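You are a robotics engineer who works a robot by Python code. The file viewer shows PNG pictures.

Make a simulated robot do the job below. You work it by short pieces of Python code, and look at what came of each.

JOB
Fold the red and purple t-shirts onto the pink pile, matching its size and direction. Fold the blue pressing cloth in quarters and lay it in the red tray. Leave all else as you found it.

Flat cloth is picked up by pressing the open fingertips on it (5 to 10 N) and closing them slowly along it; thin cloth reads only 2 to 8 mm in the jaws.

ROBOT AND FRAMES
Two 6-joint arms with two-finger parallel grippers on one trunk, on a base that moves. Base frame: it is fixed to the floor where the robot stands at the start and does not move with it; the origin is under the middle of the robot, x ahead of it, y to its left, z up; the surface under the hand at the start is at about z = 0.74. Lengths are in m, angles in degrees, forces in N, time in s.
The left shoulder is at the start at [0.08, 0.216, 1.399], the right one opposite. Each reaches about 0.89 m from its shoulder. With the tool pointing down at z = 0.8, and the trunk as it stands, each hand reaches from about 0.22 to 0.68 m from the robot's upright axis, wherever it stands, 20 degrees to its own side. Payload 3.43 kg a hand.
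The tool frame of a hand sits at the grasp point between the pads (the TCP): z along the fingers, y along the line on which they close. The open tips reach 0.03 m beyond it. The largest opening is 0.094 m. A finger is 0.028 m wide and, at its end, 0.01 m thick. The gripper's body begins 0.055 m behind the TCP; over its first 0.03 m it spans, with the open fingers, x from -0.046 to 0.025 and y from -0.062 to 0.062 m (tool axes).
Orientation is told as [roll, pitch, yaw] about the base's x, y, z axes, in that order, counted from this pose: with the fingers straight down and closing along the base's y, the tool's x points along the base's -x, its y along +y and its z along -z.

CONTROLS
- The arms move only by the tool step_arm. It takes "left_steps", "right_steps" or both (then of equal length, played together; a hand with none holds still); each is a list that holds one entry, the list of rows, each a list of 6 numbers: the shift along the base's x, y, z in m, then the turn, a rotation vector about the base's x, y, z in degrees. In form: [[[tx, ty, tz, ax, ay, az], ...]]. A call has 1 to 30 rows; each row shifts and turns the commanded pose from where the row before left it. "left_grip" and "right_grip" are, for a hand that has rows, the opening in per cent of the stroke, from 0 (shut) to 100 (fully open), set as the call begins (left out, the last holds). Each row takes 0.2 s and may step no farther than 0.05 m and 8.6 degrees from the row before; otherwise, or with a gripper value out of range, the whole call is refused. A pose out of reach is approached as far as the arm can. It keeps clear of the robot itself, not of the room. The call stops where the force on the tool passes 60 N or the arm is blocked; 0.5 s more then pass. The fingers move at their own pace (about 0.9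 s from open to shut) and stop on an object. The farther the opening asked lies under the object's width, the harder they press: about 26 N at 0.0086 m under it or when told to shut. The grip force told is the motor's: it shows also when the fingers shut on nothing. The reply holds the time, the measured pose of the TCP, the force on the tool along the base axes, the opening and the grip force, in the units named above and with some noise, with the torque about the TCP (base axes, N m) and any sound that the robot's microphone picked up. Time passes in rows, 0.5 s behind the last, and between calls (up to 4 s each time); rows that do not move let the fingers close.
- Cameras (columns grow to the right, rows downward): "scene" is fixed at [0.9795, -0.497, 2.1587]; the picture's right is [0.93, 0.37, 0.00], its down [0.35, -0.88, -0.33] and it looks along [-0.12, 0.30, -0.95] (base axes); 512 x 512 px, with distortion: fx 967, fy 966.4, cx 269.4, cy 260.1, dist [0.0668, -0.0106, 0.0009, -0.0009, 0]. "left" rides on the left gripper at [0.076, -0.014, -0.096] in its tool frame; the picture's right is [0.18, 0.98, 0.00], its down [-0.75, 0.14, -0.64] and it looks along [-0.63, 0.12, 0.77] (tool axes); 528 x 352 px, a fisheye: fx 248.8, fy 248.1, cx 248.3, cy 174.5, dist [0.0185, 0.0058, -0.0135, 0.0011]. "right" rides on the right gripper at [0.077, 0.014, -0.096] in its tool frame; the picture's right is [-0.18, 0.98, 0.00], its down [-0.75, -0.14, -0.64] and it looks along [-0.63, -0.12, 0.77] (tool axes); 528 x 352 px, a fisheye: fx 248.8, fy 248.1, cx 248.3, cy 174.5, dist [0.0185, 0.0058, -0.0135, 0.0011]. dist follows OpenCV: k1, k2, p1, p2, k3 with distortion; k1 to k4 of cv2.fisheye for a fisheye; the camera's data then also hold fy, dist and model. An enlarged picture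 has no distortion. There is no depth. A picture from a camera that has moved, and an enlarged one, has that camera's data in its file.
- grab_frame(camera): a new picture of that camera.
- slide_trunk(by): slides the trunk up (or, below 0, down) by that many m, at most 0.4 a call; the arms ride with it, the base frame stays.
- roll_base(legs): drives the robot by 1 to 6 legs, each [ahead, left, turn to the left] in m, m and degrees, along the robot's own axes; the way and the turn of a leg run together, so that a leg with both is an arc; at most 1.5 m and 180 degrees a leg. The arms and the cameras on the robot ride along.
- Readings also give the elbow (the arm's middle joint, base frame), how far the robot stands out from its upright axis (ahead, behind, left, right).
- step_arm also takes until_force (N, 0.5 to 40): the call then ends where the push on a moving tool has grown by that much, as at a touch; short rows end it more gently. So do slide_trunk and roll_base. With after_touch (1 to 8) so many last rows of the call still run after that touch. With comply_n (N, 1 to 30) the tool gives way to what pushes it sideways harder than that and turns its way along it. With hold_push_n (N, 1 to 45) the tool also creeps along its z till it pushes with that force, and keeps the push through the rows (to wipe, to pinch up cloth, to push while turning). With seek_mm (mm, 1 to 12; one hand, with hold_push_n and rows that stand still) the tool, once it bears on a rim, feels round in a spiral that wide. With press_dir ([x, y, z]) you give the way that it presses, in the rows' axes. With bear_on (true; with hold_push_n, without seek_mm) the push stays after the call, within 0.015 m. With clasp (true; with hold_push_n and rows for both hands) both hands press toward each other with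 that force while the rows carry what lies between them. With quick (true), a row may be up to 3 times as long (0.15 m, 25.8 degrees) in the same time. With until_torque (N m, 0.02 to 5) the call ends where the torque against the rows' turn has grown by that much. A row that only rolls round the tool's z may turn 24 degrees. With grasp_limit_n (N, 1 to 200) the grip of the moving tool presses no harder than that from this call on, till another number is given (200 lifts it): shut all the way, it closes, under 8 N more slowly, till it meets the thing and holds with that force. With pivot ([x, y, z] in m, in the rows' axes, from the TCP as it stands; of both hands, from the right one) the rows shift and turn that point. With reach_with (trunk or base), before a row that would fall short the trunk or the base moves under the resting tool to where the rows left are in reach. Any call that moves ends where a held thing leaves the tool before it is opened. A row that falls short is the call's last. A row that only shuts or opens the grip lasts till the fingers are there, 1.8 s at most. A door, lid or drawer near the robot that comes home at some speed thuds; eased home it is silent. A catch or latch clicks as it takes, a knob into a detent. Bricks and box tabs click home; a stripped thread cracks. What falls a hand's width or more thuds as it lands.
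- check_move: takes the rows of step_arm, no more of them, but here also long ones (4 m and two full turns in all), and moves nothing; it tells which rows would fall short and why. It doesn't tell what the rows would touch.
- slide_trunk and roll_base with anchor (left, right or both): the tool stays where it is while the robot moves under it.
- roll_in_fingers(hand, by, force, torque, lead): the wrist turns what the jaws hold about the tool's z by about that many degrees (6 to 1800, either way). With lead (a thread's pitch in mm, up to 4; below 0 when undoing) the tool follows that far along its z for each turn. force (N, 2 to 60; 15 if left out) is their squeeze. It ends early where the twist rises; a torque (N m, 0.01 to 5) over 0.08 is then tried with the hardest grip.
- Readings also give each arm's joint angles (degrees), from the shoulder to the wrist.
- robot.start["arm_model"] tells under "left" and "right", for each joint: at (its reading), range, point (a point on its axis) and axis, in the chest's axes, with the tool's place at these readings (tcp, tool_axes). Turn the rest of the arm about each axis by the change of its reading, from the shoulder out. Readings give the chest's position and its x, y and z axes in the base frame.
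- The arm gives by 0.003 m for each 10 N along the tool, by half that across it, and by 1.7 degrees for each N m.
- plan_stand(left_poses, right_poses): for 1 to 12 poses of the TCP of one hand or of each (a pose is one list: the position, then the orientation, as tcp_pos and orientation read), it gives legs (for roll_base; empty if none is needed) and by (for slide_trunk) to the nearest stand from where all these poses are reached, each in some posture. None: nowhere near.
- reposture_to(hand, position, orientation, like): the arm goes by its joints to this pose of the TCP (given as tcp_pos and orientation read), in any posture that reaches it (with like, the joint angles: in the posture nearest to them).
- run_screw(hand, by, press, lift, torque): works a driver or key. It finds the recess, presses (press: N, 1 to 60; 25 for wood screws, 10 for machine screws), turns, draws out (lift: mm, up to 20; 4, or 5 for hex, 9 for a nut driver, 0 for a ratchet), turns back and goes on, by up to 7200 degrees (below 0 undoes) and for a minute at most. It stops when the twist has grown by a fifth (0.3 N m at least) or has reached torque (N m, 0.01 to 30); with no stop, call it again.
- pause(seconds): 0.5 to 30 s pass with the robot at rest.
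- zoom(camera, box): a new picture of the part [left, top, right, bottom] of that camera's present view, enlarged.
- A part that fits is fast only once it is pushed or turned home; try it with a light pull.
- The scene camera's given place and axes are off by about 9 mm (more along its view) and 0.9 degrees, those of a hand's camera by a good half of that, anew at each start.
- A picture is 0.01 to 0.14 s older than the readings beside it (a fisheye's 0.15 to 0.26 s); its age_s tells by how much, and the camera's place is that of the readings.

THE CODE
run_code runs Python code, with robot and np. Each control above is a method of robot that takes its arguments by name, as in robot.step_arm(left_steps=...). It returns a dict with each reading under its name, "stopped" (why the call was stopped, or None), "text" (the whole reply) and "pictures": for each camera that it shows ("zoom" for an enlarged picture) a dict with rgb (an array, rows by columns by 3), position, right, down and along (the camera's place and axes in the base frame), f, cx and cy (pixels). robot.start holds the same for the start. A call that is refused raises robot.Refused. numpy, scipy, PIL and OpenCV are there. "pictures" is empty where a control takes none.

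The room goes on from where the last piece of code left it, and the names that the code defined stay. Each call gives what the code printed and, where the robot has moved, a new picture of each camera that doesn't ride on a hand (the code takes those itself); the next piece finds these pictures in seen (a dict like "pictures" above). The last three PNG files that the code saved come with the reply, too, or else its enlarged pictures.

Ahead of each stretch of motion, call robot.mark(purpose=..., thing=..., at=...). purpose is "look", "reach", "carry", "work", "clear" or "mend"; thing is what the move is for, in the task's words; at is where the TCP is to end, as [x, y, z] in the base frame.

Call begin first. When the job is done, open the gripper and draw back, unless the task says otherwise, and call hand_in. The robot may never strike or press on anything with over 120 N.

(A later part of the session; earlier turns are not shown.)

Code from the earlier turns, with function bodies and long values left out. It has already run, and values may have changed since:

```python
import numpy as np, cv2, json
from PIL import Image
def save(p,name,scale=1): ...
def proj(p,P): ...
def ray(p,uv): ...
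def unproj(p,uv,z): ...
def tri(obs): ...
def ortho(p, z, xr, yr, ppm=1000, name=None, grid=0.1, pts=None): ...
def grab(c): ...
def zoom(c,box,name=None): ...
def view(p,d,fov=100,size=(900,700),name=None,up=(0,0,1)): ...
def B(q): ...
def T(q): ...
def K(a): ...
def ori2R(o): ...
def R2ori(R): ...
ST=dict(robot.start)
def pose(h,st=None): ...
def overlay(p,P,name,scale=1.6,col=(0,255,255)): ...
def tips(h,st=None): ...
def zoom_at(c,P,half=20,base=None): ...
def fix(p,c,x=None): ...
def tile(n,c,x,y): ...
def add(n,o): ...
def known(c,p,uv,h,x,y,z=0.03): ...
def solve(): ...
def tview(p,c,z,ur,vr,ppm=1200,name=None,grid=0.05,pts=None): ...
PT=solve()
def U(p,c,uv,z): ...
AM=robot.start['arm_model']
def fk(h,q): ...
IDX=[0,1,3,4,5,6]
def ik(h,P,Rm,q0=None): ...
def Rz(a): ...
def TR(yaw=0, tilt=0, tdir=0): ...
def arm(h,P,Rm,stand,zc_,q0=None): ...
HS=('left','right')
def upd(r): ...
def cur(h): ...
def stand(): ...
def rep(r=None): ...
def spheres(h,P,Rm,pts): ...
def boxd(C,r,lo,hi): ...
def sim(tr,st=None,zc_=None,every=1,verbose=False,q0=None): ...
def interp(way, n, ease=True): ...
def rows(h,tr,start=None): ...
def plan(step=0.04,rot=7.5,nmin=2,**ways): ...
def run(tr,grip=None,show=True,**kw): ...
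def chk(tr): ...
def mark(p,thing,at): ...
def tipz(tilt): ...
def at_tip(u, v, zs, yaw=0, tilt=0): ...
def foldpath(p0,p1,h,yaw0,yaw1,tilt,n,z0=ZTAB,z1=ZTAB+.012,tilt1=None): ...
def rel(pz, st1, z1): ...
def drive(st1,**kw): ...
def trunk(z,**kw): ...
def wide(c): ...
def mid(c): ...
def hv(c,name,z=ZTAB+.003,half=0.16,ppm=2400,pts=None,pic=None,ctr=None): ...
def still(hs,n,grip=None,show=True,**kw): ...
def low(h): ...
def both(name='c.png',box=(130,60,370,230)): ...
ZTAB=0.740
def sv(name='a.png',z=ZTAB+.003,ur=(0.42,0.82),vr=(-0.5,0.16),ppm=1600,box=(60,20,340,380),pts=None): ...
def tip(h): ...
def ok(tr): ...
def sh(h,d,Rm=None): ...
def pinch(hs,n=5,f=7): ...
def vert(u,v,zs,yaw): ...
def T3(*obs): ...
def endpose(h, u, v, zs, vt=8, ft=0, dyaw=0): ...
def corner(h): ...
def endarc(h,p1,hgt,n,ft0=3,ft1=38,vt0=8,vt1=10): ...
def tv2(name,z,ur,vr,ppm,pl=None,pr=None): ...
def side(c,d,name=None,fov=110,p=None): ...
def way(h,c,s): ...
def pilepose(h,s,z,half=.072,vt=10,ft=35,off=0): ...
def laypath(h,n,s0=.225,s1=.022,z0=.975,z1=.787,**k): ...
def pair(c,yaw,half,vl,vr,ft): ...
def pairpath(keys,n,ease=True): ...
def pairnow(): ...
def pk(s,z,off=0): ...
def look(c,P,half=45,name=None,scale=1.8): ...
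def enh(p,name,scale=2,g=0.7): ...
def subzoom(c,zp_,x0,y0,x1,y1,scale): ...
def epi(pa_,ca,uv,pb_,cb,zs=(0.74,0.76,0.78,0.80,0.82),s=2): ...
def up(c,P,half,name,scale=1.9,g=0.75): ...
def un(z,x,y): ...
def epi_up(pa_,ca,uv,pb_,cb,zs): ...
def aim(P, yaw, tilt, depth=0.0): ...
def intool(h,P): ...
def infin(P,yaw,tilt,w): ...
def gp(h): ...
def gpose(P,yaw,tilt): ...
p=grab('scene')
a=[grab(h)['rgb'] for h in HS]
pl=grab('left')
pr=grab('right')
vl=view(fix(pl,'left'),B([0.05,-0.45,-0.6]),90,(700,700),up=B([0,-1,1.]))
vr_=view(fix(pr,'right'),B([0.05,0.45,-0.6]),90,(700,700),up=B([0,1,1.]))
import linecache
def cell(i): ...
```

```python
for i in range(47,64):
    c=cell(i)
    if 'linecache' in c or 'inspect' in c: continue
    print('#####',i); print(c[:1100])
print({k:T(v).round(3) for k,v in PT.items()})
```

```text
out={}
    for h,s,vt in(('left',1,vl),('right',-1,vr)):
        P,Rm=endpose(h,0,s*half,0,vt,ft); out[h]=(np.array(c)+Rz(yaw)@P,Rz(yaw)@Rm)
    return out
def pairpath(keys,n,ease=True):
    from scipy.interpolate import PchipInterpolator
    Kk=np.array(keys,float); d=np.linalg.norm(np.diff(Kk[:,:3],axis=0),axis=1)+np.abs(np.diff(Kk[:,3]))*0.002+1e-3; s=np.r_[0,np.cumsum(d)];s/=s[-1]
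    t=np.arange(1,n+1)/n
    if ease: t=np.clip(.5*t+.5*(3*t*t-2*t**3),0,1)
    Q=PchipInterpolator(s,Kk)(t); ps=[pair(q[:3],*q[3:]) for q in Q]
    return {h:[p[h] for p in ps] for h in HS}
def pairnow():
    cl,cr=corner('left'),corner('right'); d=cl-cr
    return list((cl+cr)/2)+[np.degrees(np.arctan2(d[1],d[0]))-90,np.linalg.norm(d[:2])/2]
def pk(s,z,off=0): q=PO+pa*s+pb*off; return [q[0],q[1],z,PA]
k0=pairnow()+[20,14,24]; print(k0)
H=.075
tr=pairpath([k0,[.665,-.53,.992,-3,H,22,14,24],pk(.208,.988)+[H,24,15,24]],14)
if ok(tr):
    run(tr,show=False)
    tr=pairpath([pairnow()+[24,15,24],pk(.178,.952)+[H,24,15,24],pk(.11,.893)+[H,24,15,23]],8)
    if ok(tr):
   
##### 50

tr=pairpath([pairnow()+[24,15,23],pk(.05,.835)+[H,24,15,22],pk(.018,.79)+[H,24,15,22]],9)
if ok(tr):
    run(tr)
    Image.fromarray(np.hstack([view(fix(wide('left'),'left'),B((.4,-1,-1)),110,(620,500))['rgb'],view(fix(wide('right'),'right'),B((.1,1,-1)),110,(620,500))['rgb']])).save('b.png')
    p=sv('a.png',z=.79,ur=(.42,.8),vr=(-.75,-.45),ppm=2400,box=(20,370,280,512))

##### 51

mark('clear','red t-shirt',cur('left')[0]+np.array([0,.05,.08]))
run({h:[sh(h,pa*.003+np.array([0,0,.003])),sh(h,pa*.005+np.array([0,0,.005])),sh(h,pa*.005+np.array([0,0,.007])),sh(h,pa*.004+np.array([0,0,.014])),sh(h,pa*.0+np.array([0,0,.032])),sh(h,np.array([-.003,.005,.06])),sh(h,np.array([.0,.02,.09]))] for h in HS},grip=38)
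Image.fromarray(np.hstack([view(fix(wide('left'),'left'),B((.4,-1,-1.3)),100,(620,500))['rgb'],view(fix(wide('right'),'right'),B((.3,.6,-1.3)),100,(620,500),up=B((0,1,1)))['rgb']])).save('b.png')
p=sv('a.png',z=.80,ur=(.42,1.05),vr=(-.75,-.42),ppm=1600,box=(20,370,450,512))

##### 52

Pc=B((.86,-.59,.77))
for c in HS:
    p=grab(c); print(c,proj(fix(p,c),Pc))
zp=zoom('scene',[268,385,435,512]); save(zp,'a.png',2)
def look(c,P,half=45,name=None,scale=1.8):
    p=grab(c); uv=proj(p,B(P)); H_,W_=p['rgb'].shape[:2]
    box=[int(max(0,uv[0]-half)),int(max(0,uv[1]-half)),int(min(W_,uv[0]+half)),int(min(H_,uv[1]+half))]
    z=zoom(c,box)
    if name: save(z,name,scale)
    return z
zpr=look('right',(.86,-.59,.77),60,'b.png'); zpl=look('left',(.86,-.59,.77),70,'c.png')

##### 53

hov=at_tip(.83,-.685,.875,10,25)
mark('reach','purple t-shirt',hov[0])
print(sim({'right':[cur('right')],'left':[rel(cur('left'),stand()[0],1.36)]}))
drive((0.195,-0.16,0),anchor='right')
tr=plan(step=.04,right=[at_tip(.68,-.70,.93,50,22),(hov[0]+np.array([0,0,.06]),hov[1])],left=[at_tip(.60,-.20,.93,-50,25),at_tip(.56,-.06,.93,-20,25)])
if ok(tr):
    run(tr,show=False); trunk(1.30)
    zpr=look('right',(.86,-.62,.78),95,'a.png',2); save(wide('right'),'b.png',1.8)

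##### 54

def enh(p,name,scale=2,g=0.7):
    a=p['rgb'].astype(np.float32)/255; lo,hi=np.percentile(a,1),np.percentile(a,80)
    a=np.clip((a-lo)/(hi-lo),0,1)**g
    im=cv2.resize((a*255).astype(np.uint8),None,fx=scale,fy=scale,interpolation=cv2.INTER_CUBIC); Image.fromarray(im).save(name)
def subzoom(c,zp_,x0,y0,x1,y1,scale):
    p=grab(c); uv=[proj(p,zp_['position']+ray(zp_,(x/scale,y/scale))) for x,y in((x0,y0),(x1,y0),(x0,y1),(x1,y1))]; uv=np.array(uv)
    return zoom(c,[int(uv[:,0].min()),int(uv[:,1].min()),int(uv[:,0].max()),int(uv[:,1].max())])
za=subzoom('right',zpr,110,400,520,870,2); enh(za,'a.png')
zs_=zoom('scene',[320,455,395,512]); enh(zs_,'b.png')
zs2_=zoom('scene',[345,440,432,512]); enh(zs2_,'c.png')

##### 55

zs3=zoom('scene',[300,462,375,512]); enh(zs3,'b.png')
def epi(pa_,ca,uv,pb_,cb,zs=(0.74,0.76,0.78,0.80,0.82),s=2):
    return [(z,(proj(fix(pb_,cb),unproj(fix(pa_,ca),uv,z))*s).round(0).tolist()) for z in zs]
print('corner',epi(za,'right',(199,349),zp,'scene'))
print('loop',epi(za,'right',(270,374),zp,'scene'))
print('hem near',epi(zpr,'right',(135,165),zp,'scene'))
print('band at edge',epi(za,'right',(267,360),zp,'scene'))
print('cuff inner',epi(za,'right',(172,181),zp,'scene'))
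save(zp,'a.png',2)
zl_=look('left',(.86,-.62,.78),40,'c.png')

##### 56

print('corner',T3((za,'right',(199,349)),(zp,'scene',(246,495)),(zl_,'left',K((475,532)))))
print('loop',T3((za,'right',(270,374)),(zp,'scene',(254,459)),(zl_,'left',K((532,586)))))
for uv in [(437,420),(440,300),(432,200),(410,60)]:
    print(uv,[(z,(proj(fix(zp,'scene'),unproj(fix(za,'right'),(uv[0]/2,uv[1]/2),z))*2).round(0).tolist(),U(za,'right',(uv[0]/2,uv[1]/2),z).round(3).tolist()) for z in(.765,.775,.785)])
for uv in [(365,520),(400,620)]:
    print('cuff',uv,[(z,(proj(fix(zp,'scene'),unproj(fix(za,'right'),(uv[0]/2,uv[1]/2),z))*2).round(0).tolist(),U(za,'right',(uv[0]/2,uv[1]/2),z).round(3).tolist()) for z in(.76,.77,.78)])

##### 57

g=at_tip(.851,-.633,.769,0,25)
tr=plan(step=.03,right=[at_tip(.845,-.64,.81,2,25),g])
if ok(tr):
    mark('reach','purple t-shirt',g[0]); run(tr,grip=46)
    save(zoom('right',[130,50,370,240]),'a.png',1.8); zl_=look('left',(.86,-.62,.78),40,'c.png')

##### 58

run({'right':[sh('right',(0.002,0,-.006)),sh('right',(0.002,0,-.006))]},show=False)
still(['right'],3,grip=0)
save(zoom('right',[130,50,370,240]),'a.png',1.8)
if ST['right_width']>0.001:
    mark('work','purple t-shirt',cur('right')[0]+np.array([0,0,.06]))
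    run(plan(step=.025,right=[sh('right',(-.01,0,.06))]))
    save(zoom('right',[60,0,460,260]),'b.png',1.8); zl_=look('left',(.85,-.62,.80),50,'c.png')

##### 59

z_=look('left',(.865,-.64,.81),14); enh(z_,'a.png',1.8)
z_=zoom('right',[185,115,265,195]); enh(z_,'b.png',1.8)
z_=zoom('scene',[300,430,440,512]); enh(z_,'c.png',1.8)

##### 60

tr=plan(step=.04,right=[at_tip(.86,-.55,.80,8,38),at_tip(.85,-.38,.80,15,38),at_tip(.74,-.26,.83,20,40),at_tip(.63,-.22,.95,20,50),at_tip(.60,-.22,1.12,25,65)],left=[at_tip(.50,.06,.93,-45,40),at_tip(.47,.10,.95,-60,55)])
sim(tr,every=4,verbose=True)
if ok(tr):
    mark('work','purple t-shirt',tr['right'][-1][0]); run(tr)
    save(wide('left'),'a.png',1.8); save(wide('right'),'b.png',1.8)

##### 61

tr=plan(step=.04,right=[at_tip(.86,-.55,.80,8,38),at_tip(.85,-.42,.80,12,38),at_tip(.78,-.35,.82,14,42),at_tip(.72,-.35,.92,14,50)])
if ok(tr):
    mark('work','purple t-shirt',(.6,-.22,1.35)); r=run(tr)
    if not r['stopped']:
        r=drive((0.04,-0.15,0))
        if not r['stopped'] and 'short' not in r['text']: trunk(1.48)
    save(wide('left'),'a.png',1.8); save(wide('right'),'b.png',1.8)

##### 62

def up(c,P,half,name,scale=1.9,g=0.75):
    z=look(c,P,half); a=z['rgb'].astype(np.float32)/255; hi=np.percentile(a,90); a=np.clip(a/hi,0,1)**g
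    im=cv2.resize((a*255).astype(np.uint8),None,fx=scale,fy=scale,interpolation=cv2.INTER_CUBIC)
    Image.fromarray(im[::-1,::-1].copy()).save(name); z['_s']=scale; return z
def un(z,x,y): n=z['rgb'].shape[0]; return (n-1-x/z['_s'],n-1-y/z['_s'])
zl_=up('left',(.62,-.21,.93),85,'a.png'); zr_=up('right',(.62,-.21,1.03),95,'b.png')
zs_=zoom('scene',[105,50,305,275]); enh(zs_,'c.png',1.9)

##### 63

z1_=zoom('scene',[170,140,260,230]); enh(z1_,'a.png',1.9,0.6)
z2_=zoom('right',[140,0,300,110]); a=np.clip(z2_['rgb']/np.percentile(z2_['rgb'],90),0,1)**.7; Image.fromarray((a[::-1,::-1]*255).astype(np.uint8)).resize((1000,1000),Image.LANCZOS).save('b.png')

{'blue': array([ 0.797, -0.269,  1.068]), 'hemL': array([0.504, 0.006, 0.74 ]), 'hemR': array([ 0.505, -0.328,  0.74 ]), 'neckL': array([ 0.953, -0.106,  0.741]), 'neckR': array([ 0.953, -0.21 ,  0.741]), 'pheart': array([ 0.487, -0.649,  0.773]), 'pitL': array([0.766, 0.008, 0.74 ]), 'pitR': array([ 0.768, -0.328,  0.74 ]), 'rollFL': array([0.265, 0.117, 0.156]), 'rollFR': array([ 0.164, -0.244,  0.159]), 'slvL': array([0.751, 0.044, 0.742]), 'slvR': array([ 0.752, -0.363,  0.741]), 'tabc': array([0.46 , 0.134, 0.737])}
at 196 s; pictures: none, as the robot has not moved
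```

```python
def seed(h,pz,st,zc):
    best=None
    for q0 in (np.array(ST[h+'_joint angles']),np.array([30,10,0,90,0,-40,0.]),np.array([50,10,0,60,0,-30,0.])):
        q,e,_=arm(h,pz[0],pz[1],st,zc,q0)
        if best is None or e<best[1]-1e-4: best=(q,e)
    return best[0]
print(AM['left']['range'],AM['left']['at'])
import itertools,time
t0=time.time(); res=[]
vc=-0.16
for st in [(0.19,-0.16,0),(0.19,-0.10,0),(0.19,-0.16,-12)]:
  for zc in (1.22,1.30):
    for yf,tf in [(-20,42),(-40,42)]:
      for yn,tn in [(31,25),(31,40),(60,35)]:
        tr={'left':[at_tip(.918,vc+.15,ZTAB+.003,yf,tf)]+foldpath((.918,vc+.15),(.918,vc+.05),.038,yf,yf,tf,4),
            'right':[at_tip(.635,vc+.215,ZTAB+.003,yn,tn)]+foldpath((.635,vc+.215),(.635,vc-.015),.078,yn,yn,tn,4)}
        q0={h:seed(h,tr[h][0],st,zc) for h in HS}
        s=sim(tr,st,zc,every=2,q0=q0); print(st,zc,yf,tf,yn,tn,s)
print(time.time()-t0)
```

```text
[[-107.0, 107.0], [-66.0, 124.0], [0.0, 0.0], [2.0, 147.0], [-164.0, 164.0], [-115.0, 115.0], [-172.0, 172.0]] [-3.91, 31.47, 0.0, 82.57, -0.01, -114.05, 3.91]
(0.19, -0.16, 0) 1.22 -20 42 31 25 {'err': 0.0, 'shelf': 0.026, 'table': 0.032, 'arms': -0.073, 'lim': 12.171}
(0.19, -0.16, 0) 1.22 -20 42 31 40 {'err': 0.0, 'shelf': 0.026, 'table': 0.032, 'arms': -0.042, 'lim': 24.606}
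(0.19, -0.16, 0) 1.22 -20 42 60 35 {'err': 0.0, 'shelf': 0.026, 'table': 0.032, 'arms': -0.038, 'lim': 21.688}
(0.19, -0.16, 0) 1.22 -40 42 31 25 {'err': 0.0, 'shelf': 0.026, 'table': 0.032, 'arms': -0.045, 'lim': 12.171}
(0.19, -0.16, 0) 1.22 -40 42 31 40 {'err': 0.0, 'shelf': 0.026, 'table': 0.032, 'arms': -0.021, 'lim': 24.606}
(0.19, -0.16, 0) 1.22 -40 42 60 35 {'err': 0.0, 'shelf': 0.026, 'table': 0.032, 'arms': -0.01, 'lim': 21.688}
(0.19, -0.16, 0) 1.3 -20 42 31 25 {'err': 0.0, 'shelf': 0.026, 'table': 0.032, 'arms': -0.068, 'lim': 25.946}
(0.19, -0.16, 0) 1.3 -20 42 31 40 {'err': 0.0, 'shelf': 0.026, 'table': 0.032, 'arms': -0.025, 'lim': 36.607}
(0.19, -0.16, 0) 1.3 -20 42 60 35 {'err': 0.0, 'shelf': 0.026, 'table': 0.032, 'arms': -0.005, 'lim': 35.54}
(0.19, -0.16, 0) 1.3 -40 42 31 25 {'err': 0.0, 'shelf': 0.026, 'table': 0.032, 'arms': -0.034, 'lim': 25.946}
(0.19, -0.16, 0) 1.3 -40 42 31 40 {'err': 0.0, 'shelf': 0.026, 'table': 0.032, 'arms': 0.011, 'lim': 36.607}
(0.19, -0.16, 0) 1.3 -40 42 60 35 {'err': 0.0, 'shelf': 0.026, 'table': 0.032, 'arms': 0.028, 'lim': 35.54}
(0.19, -0.1, 0) 1.22 -20 42 31 25 {'err': 0.0, 'shelf': 0.026, 'table': 0.032, 'arms': -0.05, 'lim': 10.456}
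(0.19, -0.1, 0) 1.22 -20 42 31 40 {'err': 0.0, 'shelf': 0.026, 'table': 0.032, 'arms': -0.021, 'lim': 19.76}
(0.19, -0.1, 0) 1.22 -20 42 60 35 {'err': 0.0, 'shelf': 0.026, 'table': 0.032, 'arms': -0.027, 'lim': 18.625}
(0.19, -0.1, 0) 1.22 -40 42 31 25 {'err': 0.0, 'shelf': 0.026, 'table': 0.032, 'arms': -0.022, 'lim': 10.456}
(0.19, -0.1, 0) 1.22 -40 42 31 40 {'err': 0.0, 'shelf': 0.026, 'table': 0.032, 'arms': 0.001, 'lim': 19.76}
(0.19, -0.1, 0) 1.22 -40 42 60 35 {'err': 0.0, 'shelf': 0.026, 'table': 0.032, 'arms': 0.006, 'lim': 18.625}
(0.19, -0.1, 0) 1.3 -20 42 31 25 {'err': 0.0, 'shelf': 0.026, 'table': 0.032, 'arms': -0.045, 'lim': 24.957}
(0.19, -0.1, 0) 1.3 -20 42 31 40 {'err': 0.0, 'shelf': 0.026, 'table': 0.032, 'arms': 0.002, 'lim': 30.191}
(0.19, -0.1, 0) 1.3 -20 42 60 35 {'err': 0.0, 'shelf': 0.026, 'table': 0.032, 'arms': 0.009, 'lim': 32.65}
(0.19, -0.1, 0) 1.3 -40 42 31 25 {'err': 0.0, 'shelf': 0.026, 'table': 0.032, 'arms': -0.01, 'lim': 24.957}
(0.19, -0.1, 0) 1.3 -40 42 31 40 {'err': 0.0, 'shelf': 0.026, 'table': 0.032, 'arms': 0.033, 'lim': 30.191}
(0.19, -0.1, 0) 1.3 -40 42 60 35 {'err': 0.0, 'shelf': 0.026, 'table': 0.032, 'arms': 0.037, 'lim': 32.65}
(0.19, -0.16, -12) 1.22 -20 42 31 25 {'err': 0.0, 'shelf': 0.026, 'table': 0.032, 'arms': -0.079, 'lim': 15.318}
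(0.19, -0.16, -12) 1.22 -20 42 31 40 {'err': 0.0, 'shelf': 0.026, 'table': 0.032, 'arms': -0.054, 'lim': 31.746}
(0.19, -0.16, -12) 1.22 -20 42 60 35 {'err': 0.0, 'shelf': 0.026, 'table': 0.032, 'arms': -0.05, 'lim': 23.581}
(0.19, -0.16, -12) 1.22 -40 42 31 25 {'err': 0.0, 'shelf': 0.026, 'table': 0.032, 'arms': -0.056, 'lim': 15.318}
(0.19, -0.16, -12) 1.22 -40 42 31 40 {'err': 0.0, 'shelf': 0.026, 'table': 0.032, 'arms': -0.041, 'lim': 31.746}
(0.19, -0.16, -12) 1.22 -40 42 60 35 {'err': 0.0, 'shelf': 0.026, 'table': 0.032, 'arms': -0.028, 'lim': 23.581}
(0.19, -0.16, -12) 1.3 -20 42 31 25 {'err': 0.0, 'shelf': 0.026, 'table': 0.032, 'arms': -0.078, 'lim': 28.493}
(0.19, -0.16, -12) 1.3 -20 42 31 40 {'err': 0.0, 'shelf': 0.026, 'table': 0.032, 'arms': -0.046, 'lim': 43.201}
(0.19, -0.16, -12) 1.3 -20 42 60 35 {'err': 0.0, 'shelf': 0.026, 'table': 0.032, 'arms': -0.018, 'lim': 36.715}
(0.19, -0.16, -12) 1.3 -40 42 31 25 {'err': 0.0, 'shelf': 0.026, 'table': 0.032, 'arms': -0.056, 'lim': 28.493}
(0.19, -0.16, -12) 1.3 -40 42 31 40 {'err': 0.0, 'shelf': 0.026, 'table': 0.032, 'arms': -0.018, 'lim': 43.201}
(0.19, -0.16, -12) 1.3 -40 42 60 35 {'err': 0.0, 'shelf': 0.026, 'table': 0.032, 'arms': 0.01, 'lim': 36.715}
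6.968829870223999
at 196 s; pictures: none, as the robot has not moved
```

```python
for st in [(0.19,-0.16,0),(0.15,-0.16,0)]:
  for zc in (1.30,1.36):
    for yf,tf in [(-45,44),(-60,46)]:
      for yn,tn in [(0,42),(10,45),(-20,45)]:
        tr={'left':[at_tip(.918,vc+.15,ZTAB+.003,yf,tf)]+foldpath((.918,vc+.15),(.918,vc+.05),.038,yf,yf,tf,4),
            'right':[at_tip(.625,vc+.225,ZTAB+.003,yn,tn)]+foldpath((.625,vc+.225),(.625,vc-.025),.078,yn,-yn,tn,4)}
        q0={h:seed(h,tr[h][0],st,zc) for h in HS}
        s=sim(tr,st,zc,every=1,q0=q0); print(st,zc,yf,tf,yn,tn,s)
print('drag')
for zc in (1.48,1.36):
  for key in [(.44,1.15,50),(.43,1.05,45),(.43,1.05,35),(.5,.93,35),(.62,.83,35),(.80,.78,42)]:
    ps=pair((key[0],-.158,key[1]),0,.155,15,15,key[2]); tr={h:[ps[h]] for h in HS}
    print(zc,key,sim(tr,(0.042,-.15,0),zc,q0={h:seed(h,ps[h],(0.042,-.15,0),zc) for h in HS}))
```

```text
(0.19, -0.16, 0) 1.3 -45 44 0 42 {'err': 0.0, 'shelf': 0.031, 'table': 0.027, 'arms': -0.049, 'lim': 31.783}
(0.19, -0.16, 0) 1.3 -45 44 10 45 {'err': 0.0, 'shelf': 0.031, 'table': 0.025, 'arms': -0.028, 'lim': 33.888}
(0.19, -0.16, 0) 1.3 -45 44 -20 45 {'err': 0.0, 'shelf': 0.031, 'table': 0.025, 'arms': -0.055, 'lim': 28.454}
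(0.19, -0.16, 0) 1.3 -60 46 0 42 {'err': 0.005, 'shelf': 0.025, 'table': 0.022, 'arms': 0.011, 'lim': 10.491}
(0.19, -0.16, 0) 1.3 -60 46 10 45 {'err': 0.005, 'shelf': 0.025, 'table': 0.022, 'arms': 0.029, 'lim': 10.491}
(0.19, -0.16, 0) 1.3 -60 46 -20 45 {'err': 0.005, 'shelf': 0.025, 'table': 0.022, 'arms': 0.009, 'lim': 10.491}
(0.19, -0.16, 0) 1.36 -45 44 0 42 {'err': 0.011, 'shelf': 0.018, 'table': 0.027, 'arms': 0.042, 'lim': 10.491}
(0.19, -0.16, 0) 1.36 -45 44 10 45 {'err': 0.011, 'shelf': 0.018, 'table': 0.025, 'arms': 0.049, 'lim': 10.491}
(0.19, -0.16, 0) 1.36 -45 44 -20 45 {'err': 0.175, 'shelf': 0.018, 'table': -0.01, 'arms': 0.019, 'lim': 0.0}
(0.19, -0.16, 0) 1.36 -60 46 0 42 {'err': 0.033, 'shelf': -0.002, 'table': 0.022, 'arms': 0.083, 'lim': 10.491}
(0.19, -0.16, 0) 1.36 -60 46 10 45 {'err': 0.033, 'shelf': -0.002, 'table': 0.022, 'arms': 0.099, 'lim': 10.491}
(0.19, -0.16, 0) 1.36 -60 46 -20 45 {'err': 0.175, 'shelf': -0.002, 'table': -0.01, 'arms': 0.05, 'lim': 0.0}
(0.15, -0.16, 0) 1.3 -45 44 0 42 {'err': 0.008, 'shelf': 0.023, 'table': 0.027, 'arms': 0.011, 'lim': 10.491}
(0.15, -0.16, 0) 1.3 -45 44 10 45 {'err': 0.008, 'shelf': 0.023, 'table': 0.025, 'arms': 0.028, 'lim': 10.491}
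(0.15, -0.16, 0) 1.3 -45 44 -20 45 {'err': 0.008, 'shelf': 0.023, 'table': 0.025, 'arms': 0.013, 'lim': 10.491}
(0.15, -0.16, 0) 1.3 -60 46 0 42 {'err': 0.031, 'shelf': 0.01, 'table': 0.022, 'arms': 0.049, 'lim': 10.491}
(0.15, -0.16, 0) 1.3 -60 46 10 45 {'err': 0.031, 'shelf': 0.01, 'table': 0.022, 'arms': 0.064, 'lim': 10.491}
(0.15, -0.16, 0) 1.3 -60 46 -20 45 {'err': 0.031, 'shelf': 0.01, 'table': 0.022, 'arms': 0.05, 'lim': 10.491}
(0.15, -0.16, 0) 1.36 -45 44 0 42 {'err': 0.039, 'shelf': 0.009, 'table': 0.027, 'arms': 0.059, 'lim': 10.491}
(0.15, -0.16, 0) 1.36 -45 44 10 45 {'err': 0.039, 'shelf': 0.009, 'table': 0.025, 'arms': 0.075, 'lim': 10.491}
(0.15, -0.16, 0) 1.36 -45 44 -20 45 {'err': 0.165, 'shelf': 0.009, 'table': 0.002, 'arms': 0.031, 'lim': 0.0}
(0.15, -0.16, 0) 1.36 -60 46 0 42 {'err': 0.059, 'shelf': 0.002, 'table': 0.022, 'arms': 0.067, 'lim': 10.491}
(0.15, -0.16, 0) 1.36 -60 46 10 45 {'err': 0.059, 'shelf': 0.002, 'table': 0.022, 'arms': 0.084, 'lim': 10.491}
(0.15, -0.16, 0) 1.36 -60 46 -20 45 {'err': 0.165, 'shelf': 0.002, 'table': 0.002, 'arms': 0.039, 'lim': 0.0}
drag
1.48 (0.44, 1.15, 50) {'err': 0.034, 'shelf': 0.335, 'table': 0.363, 'arms': 0.218, 'lim': 0.0}
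1.48 (0.43, 1.05, 45) {'err': 0.0, 'shelf': 0.315, 'table': 0.349, 'arms': 0.218, 'lim': 6.854}
1.48 (0.43, 1.05, 35) {'err': 0.0, 'shelf': 0.307, 'table': 0.356, 'arms': 0.218, 'lim': 5.842}
1.48 (0.5, 0.93, 35) {'err': 0.0, 'shelf': 0.246, 'table': 0.232, 'arms': 0.218, 'lim': 33.71}
1.48 (0.62, 0.83, 35) {'err': 0.0, 'shelf': 0.188, 'table': 0.125, 'arms': 0.218, 'lim': 67.418}
1.48 (0.8, 0.78, 42) {'err': 0.06, 'shelf': 0.113, 'table': 0.062, 'arms': 0.218, 'lim': 10.477}
1.36 (0.44, 1.15, 50) {'err': 0.099, 'shelf': 0.335, 'table': 0.225, 'arms': 0.218, 'lim': 0.0}
1.36 (0.43, 1.05, 45) {'err': 0.058, 'shelf': 0.315, 'table': 0.236, 'arms': 0.218, 'lim': 0.0}
1.36 (0.43, 1.05, 35) {'err': 0.048, 'shelf': 0.307, 'table': 0.222, 'arms': 0.218, 'lim': 0.0}
1.36 (0.5, 0.93, 35) {'err': 0.0, 'shelf': 0.246, 'table': 0.225, 'arms': 0.218, 'lim': 14.651}
1.36 (0.62, 0.83, 35) {'err': 0.0, 'shelf': 0.188, 'table': 0.125, 'arms': 0.218, 'lim': 48.393}
1.36 (0.8, 0.78, 42) {'err': 0.0, 'shelf': 0.113, 'table': 0.062, 'arms': 0.218, 'lim': 37.519}
at 196 s; pictures: none, as the robot has not moved
```

```python
st,zc=stand(); print(pairnow())
for u,z in [(.50,1.20),(.47,1.17),(.45,1.13),(.44,1.08)]:
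    out=[]
    for vt in (10,25,40):
        for ft in (25,35,45,55):
            ps=pair((u,-.158,z),0,.158,vt,vt,ft); q,e,_=arm('left',*ps['left'],st,zc,np.array(ST['left_joint angles']))
            out.append((round(e,3),vt,ft,q[IDX].round(0).astype(int).tolist()))
    out.sort(); print(u,z,out[:4])
c=robot.check_move(**{h+'_steps':[rows(h,[pair((.44,-.158,1.2),0,.155,22,22,48)[h]])] for h in HS}); print(c['text'])
print({k:v for k,v in ST.items() if 'joint' not in k and 'left' not in k and 'right' not in k and k not in('arm_model',)})
```

```text
[np.float64(0.5695780963861843), np.float64(-0.15748904056555543), np.float64(1.2296230509128265), np.float64(0.07072819641291517), np.float64(0.15248039328536073)]
0.5 1.2 [(np.float64(0.0), 25, 35, [5, 4, 146, 31, -114, -81]), (np.float64(0.0), 40, 35, [15, 4, 140, 52, -111, -84]), (np.float64(0.0), 40, 45, [17, -2, 142, 52, -101, -95]), (np.float64(0.0), 40, 55, [18, -9, 142, 54, -91, -107])]
0.47 1.17 [(np.float64(0.0), 40, 35, [17, -4, 142, 51, -108, -90]), (np.float64(0.0), 40, 45, [19, -11, 143, 53, -98, -102]), (np.float64(0.0), 40, 55, [21, -17, 143, 56, -88, -114]), (np.float64(0.005), 40, 25, [16, 1, 139, 52, -115, -81])]
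0.45 1.13 [(np.float64(0.0), 25, 25, [5, -6, 144, 30, -113, -83]), (np.float64(0.0), 25, 55, [8, -30, 146, 34, -68, -110]), (np.float64(0.0), 40, 25, [17, -6, 138, 50, -112, -88]), (np.float64(0.0), 40, 35, [19, -12, 140, 50, -103, -99])]
0.44 1.08 [(np.float64(0.0), 10, 25, [-10, -13, 142, 6, -103, -80]), (np.float64(0.0), 10, 35, [-12, -21, 145, 3, -87, -81]), (np.float64(0.0), 10, 45, [-14, -30, 144, 0, -69, -80]), (np.float64(0.0), 10, 55, [-17, -36, 141, -5, -50, -77])]
left hand would fall short: row 1 (row 1: joint 3 at its end (1 is at the shoulder); short by 0.095 m and 0.0 degrees; no clear posture reaches the last pose from here; it does with the base -0.1 m ahead and 0.0 to the left; it does with the tool turned by [-19.0, -6.0, -22.0] degrees about the base axes; with reach_with the robot looks for a place from which the rows are in reach)
right hand would fall short: row 1 (row 1: joint 3 at its end (1 is at the shoulder); short by 0.096 m and 0.0 degrees; no clear posture reaches the last pose from here; it does with the base -0.071 m ahead and 0.071 to the left; it does with the tool turned by [19.0, 6.0, 22.0] degrees about the base axes; with reach_with the robot looks for a place from which the rows are in reach)
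{'stopped': None, 'text': 'time_s: 0.0\nleft_tcp_pos: [0.6049, 0.1798, 0.9995]\nleft_orientation: [0.0, 0.0, 0.0]\nleft_ft_force: [0.0, 0.0, 0.0]\nleft_moment: [0.0, 0.0, 0.0]\nleft_width: 0.0941\nleft_gripper_force: 0.2\nleft_joint angles: [-3.9, 31.5, 0.0, 82.6, 0.0, -114.1, 3.9]\nleft_elbow: [0.3, 0.201, 1.109]\nright_tcp_pos: [0.5906, -0.2908, 0.9996]\nright_orientation: [0.0, 0.0, 0.1]\nright_ft_force: [0.0, 0.0, 0.0]\nright_moment: [0.0, 0.0, 0.0]\nright_width: 0.0941\nright_gripper_force: 0.0\nright_joint angles: [8.4, 29.9, 0.0, 85.3, 0.0, -115.2, -8.5]\nright_elbow: [0.29, -0.247, 1.103]\ntrunk travel left (down, up): [-0.731, 0.109]\nrobot x, y, heading: [0.0035, 0.0015, 0.0]\nstands out: [0.65, 0.33, 0.3, 0.35]\nchest position: [0.0004, -0.0, 1.399]\nchest axes: [[1.0, 0.0, -0.0003], [0.0, 1.0, 0.0], [0.0003, 0.0, 1.0]]', 'time_s': 194.5, 'robot x, y, heading': [0.0817, -0.1337, 16.3], 'stands out': [0.54, 0.38, 0.38, 0.37], 'chest position': [0.0825, -0.1324, 1.4799], 'chest axes': [[0.9592, 0.2826, -0.0002], [-0.2826, 0.9592, 0.0], [0.0002, 0.0, 1.0]], 'pictures': {'scene': {'position': array([ 0.9795, -0.497 ,  2.1587]), 'right': array([0.9284, 0.3717, 0.    ]), 'down': array([ 0.3515, -0.8779, -0.3252]), 'along': array([-0.1209,  0.3019, -0.9456]), 'f': 967.0, 'cx': 269.4, 'cy': 260.1, 'fy': 966.4, 'dist': array([ 0.0668, -0.0106,  0.0009, -0.0009,  0.    ]), 'model': 'radial', 'age_s': 0.102, 'rgb': array([[[174, 150, 127],
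        [176, 152, 129],
        [179, 156, 132],
        ...,
        [121,  52,  59],
        [120,  51,  58],
        [119,  51,  58]],

       [[169, 146, 123],
        [174, 150, 128],
        [181, 157, 134],
        ...,
        [120,  51,  58],
        [120,  51,  59],
        [119,  50,  58]],

       [[168, 145, 122],
        [176, 152, 129],
        [183, 159, 136],
        ...,
        [121,  51,  58],
        [121,  52,  60],
        [118,  51,  58]],

       ...,

       [[253, 254, 254],
        [254, 255, 254],
        [252, 254, 252],
        ...,
        [117, 120, 124],
        [116, 121, 123],
        [117, 120, 123]],

       [[253, 254, 253],
        [253, 254, 254],
        [252, 254, 252],
        ...,
        [115, 118, 121],
        [116, 119, 123],
        [117, 121, 123]],

       [[253, 254, 251],
        [253, 254, 252],
        [253, 254, 252],
        ...,
        [114, 117, 121],
        [116, 119, 122],
        [117, 121, 125]]], shape=(512, 512, 3), dtype=uint8)}, 'right': {'position': array([ 0.5147, -0.2764,  1.0958]), 'right': array([ 0.1817,  0.9834, -0.0006]), 'down': array([ 0.7539, -0.1388,  0.6422]), 'along': array([ 0.6315, -0.1171, -0.7665]), 'f': 248.8, 'cx': 248.3, 'cy': 174.5, 'fy': 248.1, 'dist': array([ 0.0185,  0.0058, -0.0135,  0.0011]), 'model': 'fisheye', 'age_s': 0.169, 'rgb': array([[[0, 0, 0],
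        [1, 0, 1],
        [1, 1, 1],
        ...,
        [0, 0, 0],
        [0, 0, 0],
        [0, 0, 0]],

       [[0, 0, 0],
        [0, 0, 0],
        [0, 0, 0],
        ...,
        [1, 0, 0],
        [0, 0, 0],
        [0, 0, 0]],

       [[0, 0, 0],
        [0, 0, 0],
        [0, 0, 0],
        ...,
        [1, 0, 0],
        [1, 1, 1],
        [1, 2, 1]],

       ...,

       [[0, 0, 0],
        [0, 0, 0],
        [0, 0, 0],
        ...,
        [0, 0, 0],
        [0, 0, 0],
        [0, 0, 0]],

       [[0, 0, 0],
        [0, 0, 0],
        [0, 0, 0],
        ...,
        [0, 0, 0],
        [1, 0, 0],
        [0, 0, 0]],

       [[1, 2, 1],
        [0, 0, 0],
        [0, 0, 0],
        ...,
        [0, 0, 0],
        [1, 1, 1],
        [0, 0, 0]]], shape=(352, 528, 3), dtype=uint8)}, 'left': {'position': array([0.5278, 0.1663, 1.0956]), 'right': array([-0.1846,  0.9829,  0.0002]), 'down': array([0.7539, 0.1414, 0.6417]), 'along': array([ 0.6307,  0.1185, -0.767 ]), 'f': 248.8, 'cx': 248.3, 'cy': 174.5, 'fy': 248.1, 'dist': array([ 0.0185,  0.0058, -0.0135,  0.0011]), 'model': 'fisheye', 'age_s': 0.212, 'rgb': array([[[ 1,  3,  2],
        [ 2,  0,  1],
        [ 0,  0,  0],
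        ...,
        [ 0,  0,  0],
        [ 4,  2,  3],
        [10,  6,  6]],

       [[ 4,  3,  3],
        [ 1,  0,  0],
        [ 0,  0,  0],
        ...,
        [ 0,  0,  0],
        [ 1,  2,  1],
        [ 3,  3,  3]],

       [[ 3,  4,  4],
        [ 1,  0,  0],
        [ 0,  0,  0],
        ...,
        [ 0,  0,  0],
        [ 0,  0,  0],
        [ 2,  2,  3]],

       ...,

       [[ 3,  0,  0],
        [ 0,  0,  0],
        [ 0,  0,  0],
        ...,
        [ 0,  3,  3],
        [ 0,  0,  0],
        [ 0,  0,  0]],

       [[ 2,  1,  0],
        [ 0,  0,  0],
        [ 0,  0,  0],
        ...,
        [ 2,  1,  4],
        [ 1,  1,  0],
        [ 0,  0,  0]],

       [[ 5,  1,  2],
        [ 0,  0,  0],
        [ 5,  4,  6],
        ...,
        [ 1,  0,  0],
        [ 0,  0,  0],
        [ 0,  0,  0]]], shape=(352, 528, 3), dtype=uint8)}}, 'cut short': 'leg 1'}
at 196 s; pictures: scene
```

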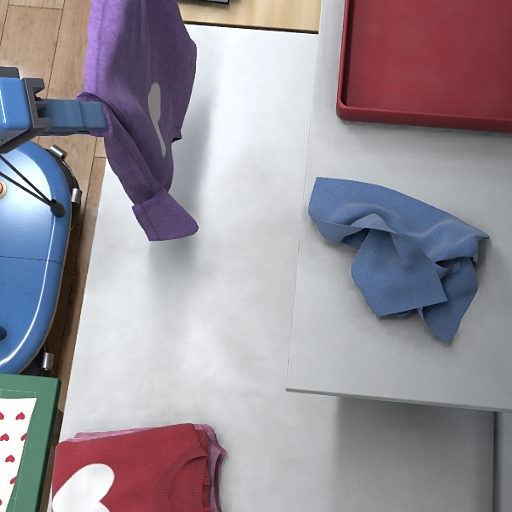

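```python
k0=pairnow()+[22,22,48]
VC=-0.16
tr=pairpath([k0,[.505,VC,1.218,0,.156,36,36,43],[.468,VC,1.178,0,.157,40,40,42],[.447,VC,1.13,0,.157,38,38,40],[.437,VC,1.08,0,.157,28,28,36]],12)
sim(tr,every=2,verbose=True)
if ok(tr):
    mark('work','purple t-shirt',(.42,0,.93)); r=run(tr)
    p=zoom('scene',[0,0,300,340]); save(p,'a.png',1.6)
    Image.fromarray(np.hstack([grab(h)['rgb'] for h in HS])).resize((1584,528)).save('b.png')
```

```text
0 l q[   3    7  142   28 -102  -86] e0.000 sh0.280 tb0.411 r q[   7    7  142   31 -103  -88] e0.000 sh0.280 tb0.341 arms 0.263
2 l q[  10    4  144   41 -105  -87] e0.000 sh0.299 tb0.419 r q[  14    5  143   45 -106  -89] e0.000 sh0.299 tb0.336 arms 0.272
4 l q[  16   -2  145   50 -105  -91] e0.000 sh0.314 tb0.440 r q[  20   -1  144   53 -107  -92] e0.000 sh0.314 tb0.333 arms 0.279
6 l q[  18  -11  144   51 -101  -99] e0.000 sh0.316 tb0.444 r q[  23  -10  143   54 -104 -101] e0.000 sh0.316 tb0.338 arms 0.280
8 l q[  18  -17  142   48  -96 -104] e0.000 sh0.313 tb0.412 r q[  23  -16  141   50  -99 -106] e0.000 sh0.313 tb0.348 arms 0.269
10 l q[  12  -21  142   38  -90 -102] e0.000 sh0.308 tb0.392 r q[  18  -20  141   41  -93 -106] e0.000 sh0.308 tb0.355 arms 0.268
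11 l q[   9  -22  141   33  -88 -100] e0.000 sh0.306 tb0.385 r q[  15  -22  141   36  -91 -104] e0.000 sh0.306 tb0.356 arms 0.272
12 rows 0.025 4.2 {'err': 0.0, 'shelf': 0.28, 'table': 0.333, 'arms': 0.263, 'lim': 2.056} every row is in reach
left [ 0.4178 -0.0007  1.1063] dir [ 0.52 -0.47 -0.72] y [0.81 0.   0.59] w 0.005 gf 25.8 F [ 0.2  0.5 -0.2]
right [ 0.4171 -0.3193  1.1066] dir [ 0.52  0.47 -0.71] y [-0.81  0.   -0.59] w 0.0027 gf 26.0 F [1.1 1.  1. ]
stand [ 0.042 -0.15   0.1  ] 1.48 t 198.4
at 200 s; pictures: scene, a.png, b.png
```

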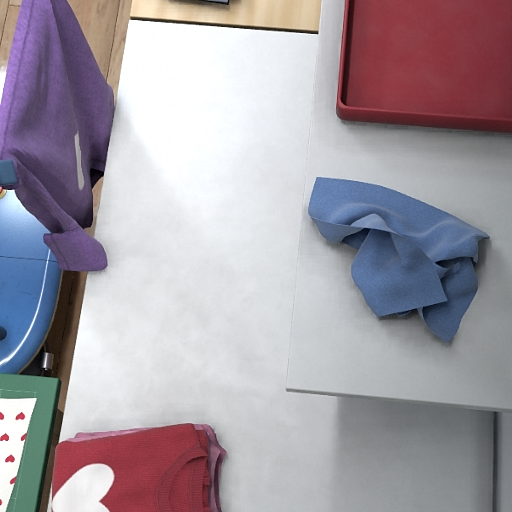

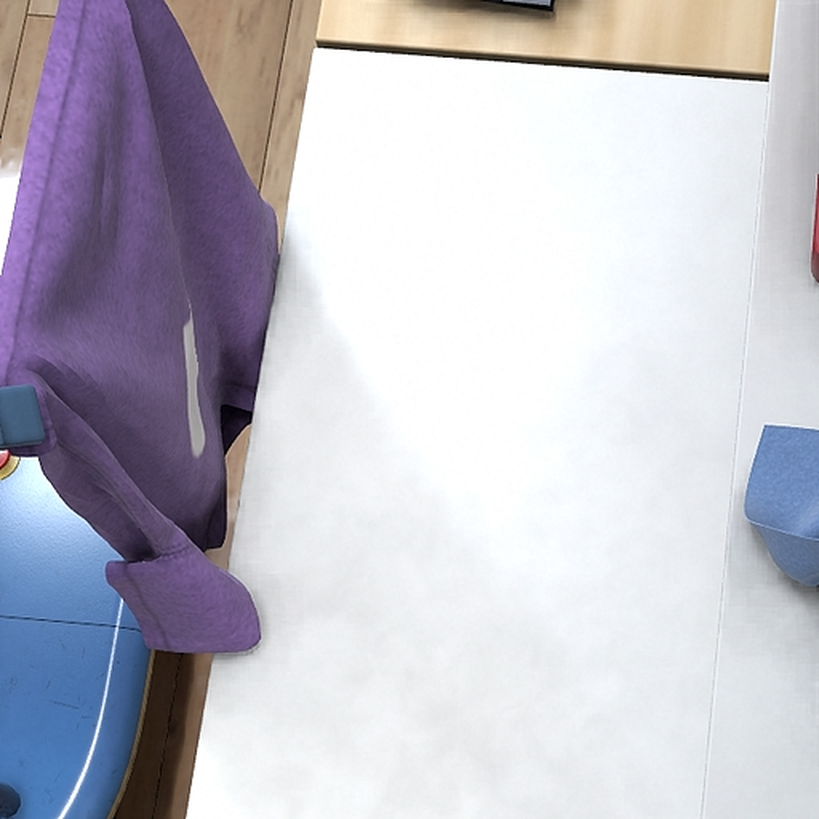

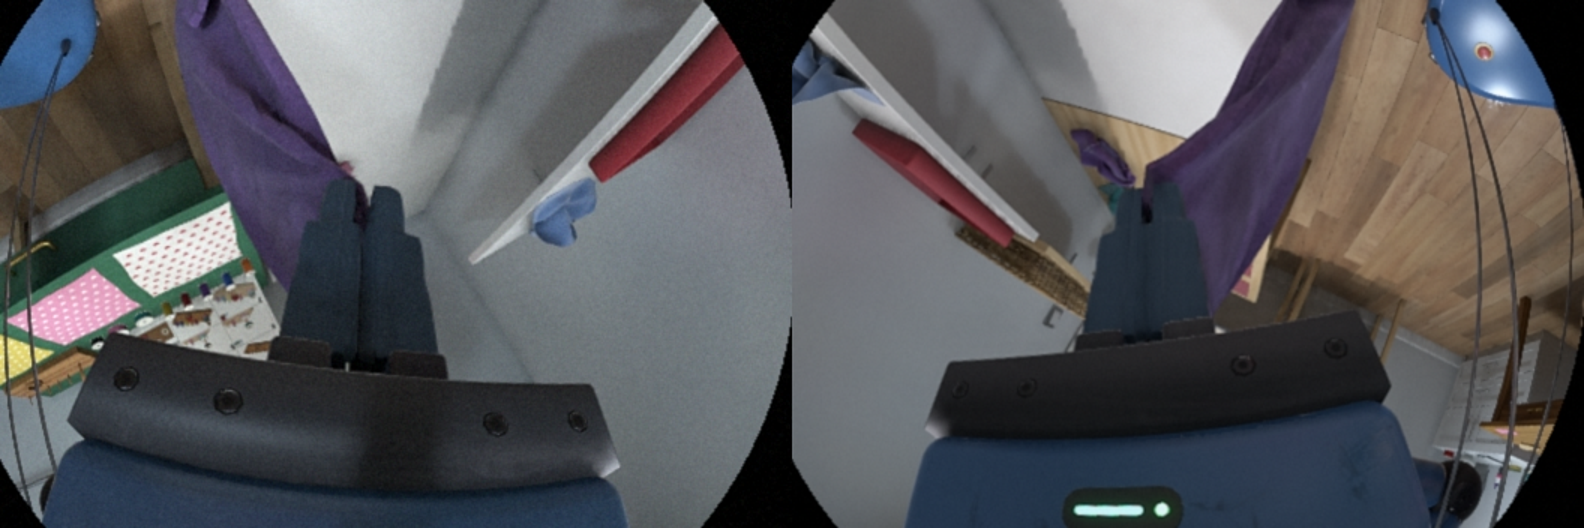

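```python
mark('work','purple t-shirt',(.78,0,.80))
r=trunk(1.31)
p=zoom('scene',[0,0,300,340]); save(p,'a.png',1.6)
k0=pairnow()+[28,28,36]; print(np.round(k0,3))
tr=pairpath([k0,[.49,VC,.865,0,.158,20,20,36],[.56,VC,.815,0,.158,14,14,36],[.64,VC,.79,0,.158,12,12,36]],10)
if not r['stopped'] and ok(tr):
    r=run(tr)
    p=zoom('scene',[0,0,300,340]); save(p,'b.png',1.6)
    Image.fromarray(np.hstack([grab(h)['rgb'] for h in HS])).resize((1584,528)).save('c.png')
```

```text
left [ 0.4176 -0.0011  0.9374] dir [ 0.52 -0.47 -0.71] y [0.81 0.   0.59] w 0.005 gf 26.0 F [ 0.5  1.2 -0.7]
right [ 0.4174 -0.3186  0.9366] dir [ 0.52  0.47 -0.71] y [-0.81  0.   -0.59] w 0.0027 gf 26.3 F [-1.4  2.4  2. ]
stand [ 0.042 -0.15   0.1  ] 1.31 t 202.4
[ 0.437 -0.16   0.91  -0.035  0.157 28.    28.    36.   ]
10 rows 0.03 2.7 {'err': 0.0, 'shelf': 0.195, 'table': 0.084, 'arms': 0.209, 'lim': 7.68} every row is in reach
left [ 0.6207 -0.0094  0.8158] dir [ 0.57 -0.2  -0.8 ] y [ 0.81 -0.    0.58] w 0.005 gf 25.6 F [-0.2  0.3 -1.4]
right [ 0.6205 -0.3113  0.8163] dir [ 0.57  0.21 -0.79] y [-0.81  0.   -0.59] w 0.0027 gf 26.0 F [0.4 0.8 0.5]
stand [ 0.042 -0.15   0.1  ] 1.31 t 206.3
at 208 s; pictures: scene, a.png, b.png, c.png
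```

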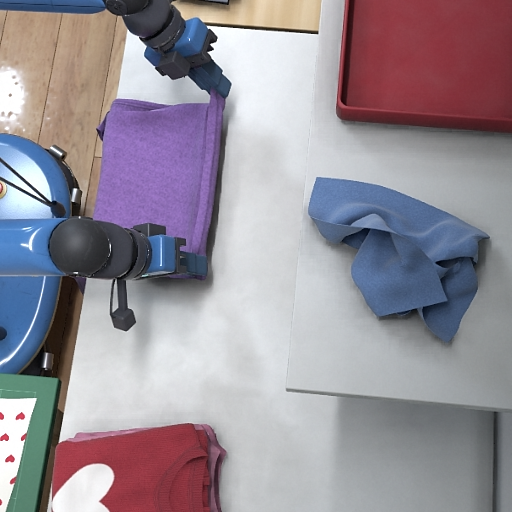

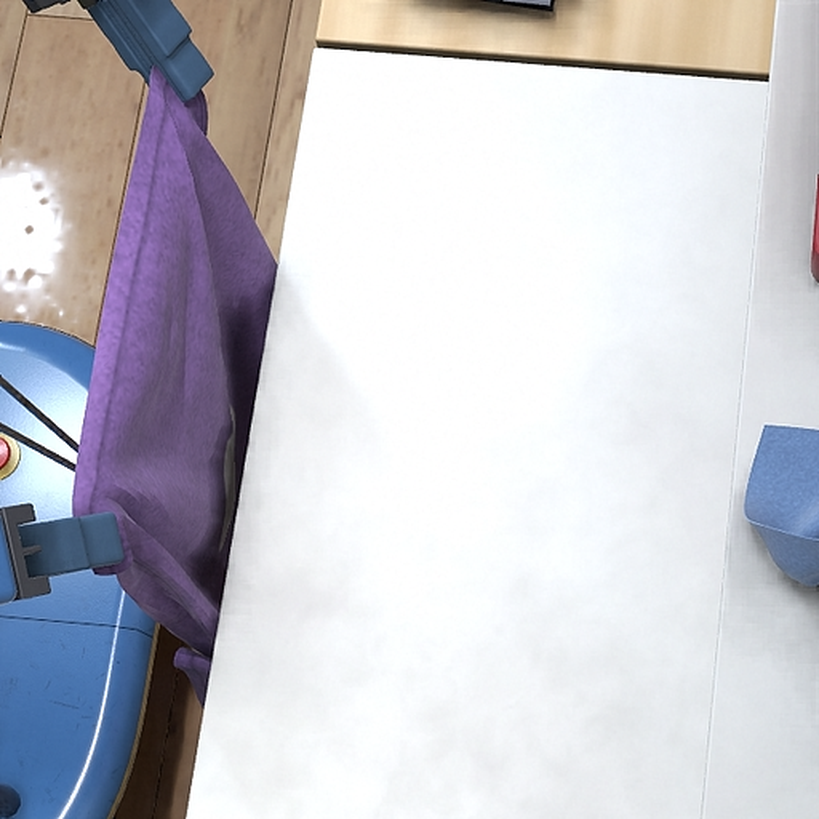

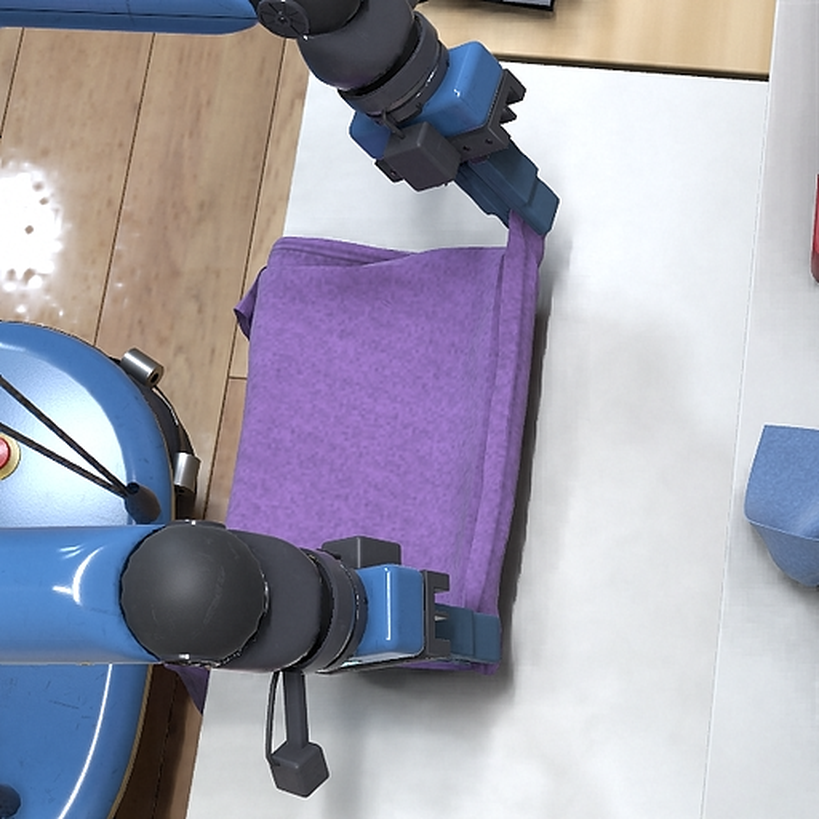

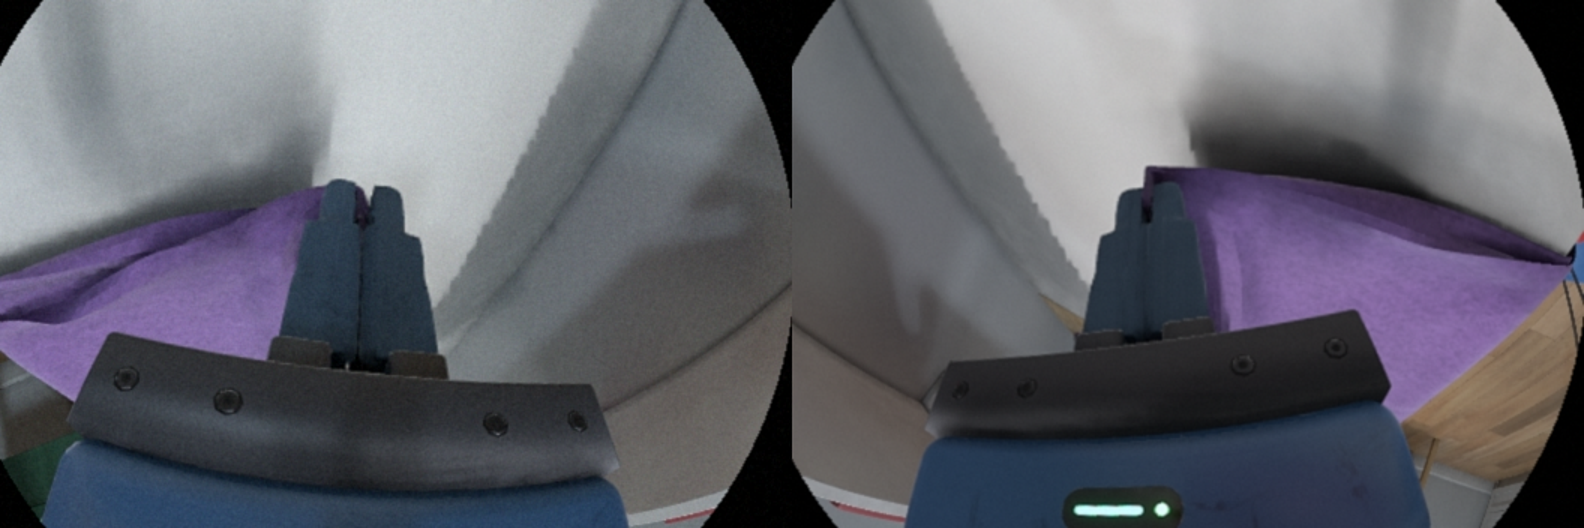

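```python
k0=pairnow()+[12,12,36]
tr=pairpath([k0,[.72,VC,.778,0,.160,12,12,38],[.80,VC,.772,0,.161,12,12,40]],8)
if ok(tr):
    r=run(tr)
    p=zoom('scene',[0,0,300,340]); save(p,'b.png',1.6)
    sv('a.png',ur=(.38,.84),vr=(-.5,.16),ppm=1500,box=(30,20,340,380))
    Image.fromarray(np.hstack([grab(h)['rgb'] for h in HS])).resize((1584,528)).save('c.png')
```

```text
8 rows 0.025 0.7 {'err': 0.0, 'shelf': 0.11, 'table': 0.059, 'arms': 0.21, 'lim': 50.671} every row is in reach
left [ 0.7798 -0.0058  0.797 ] dir [ 0.63 -0.21 -0.75] y [ 0.77 -0.    0.64] w 0.005 gf 25.7 F [-1.4 -0.5 -1. ]
right [ 0.779  -0.314   0.7963] dir [ 0.63  0.2  -0.75] y [-0.77 -0.   -0.64] w 0.0027 gf 26.7 F [0.8 2.2 0.7]
stand [ 0.042 -0.15   0.1  ] 1.31 t 209.9
at 210 s; pictures: scene, b.png, a.png, c.png
```

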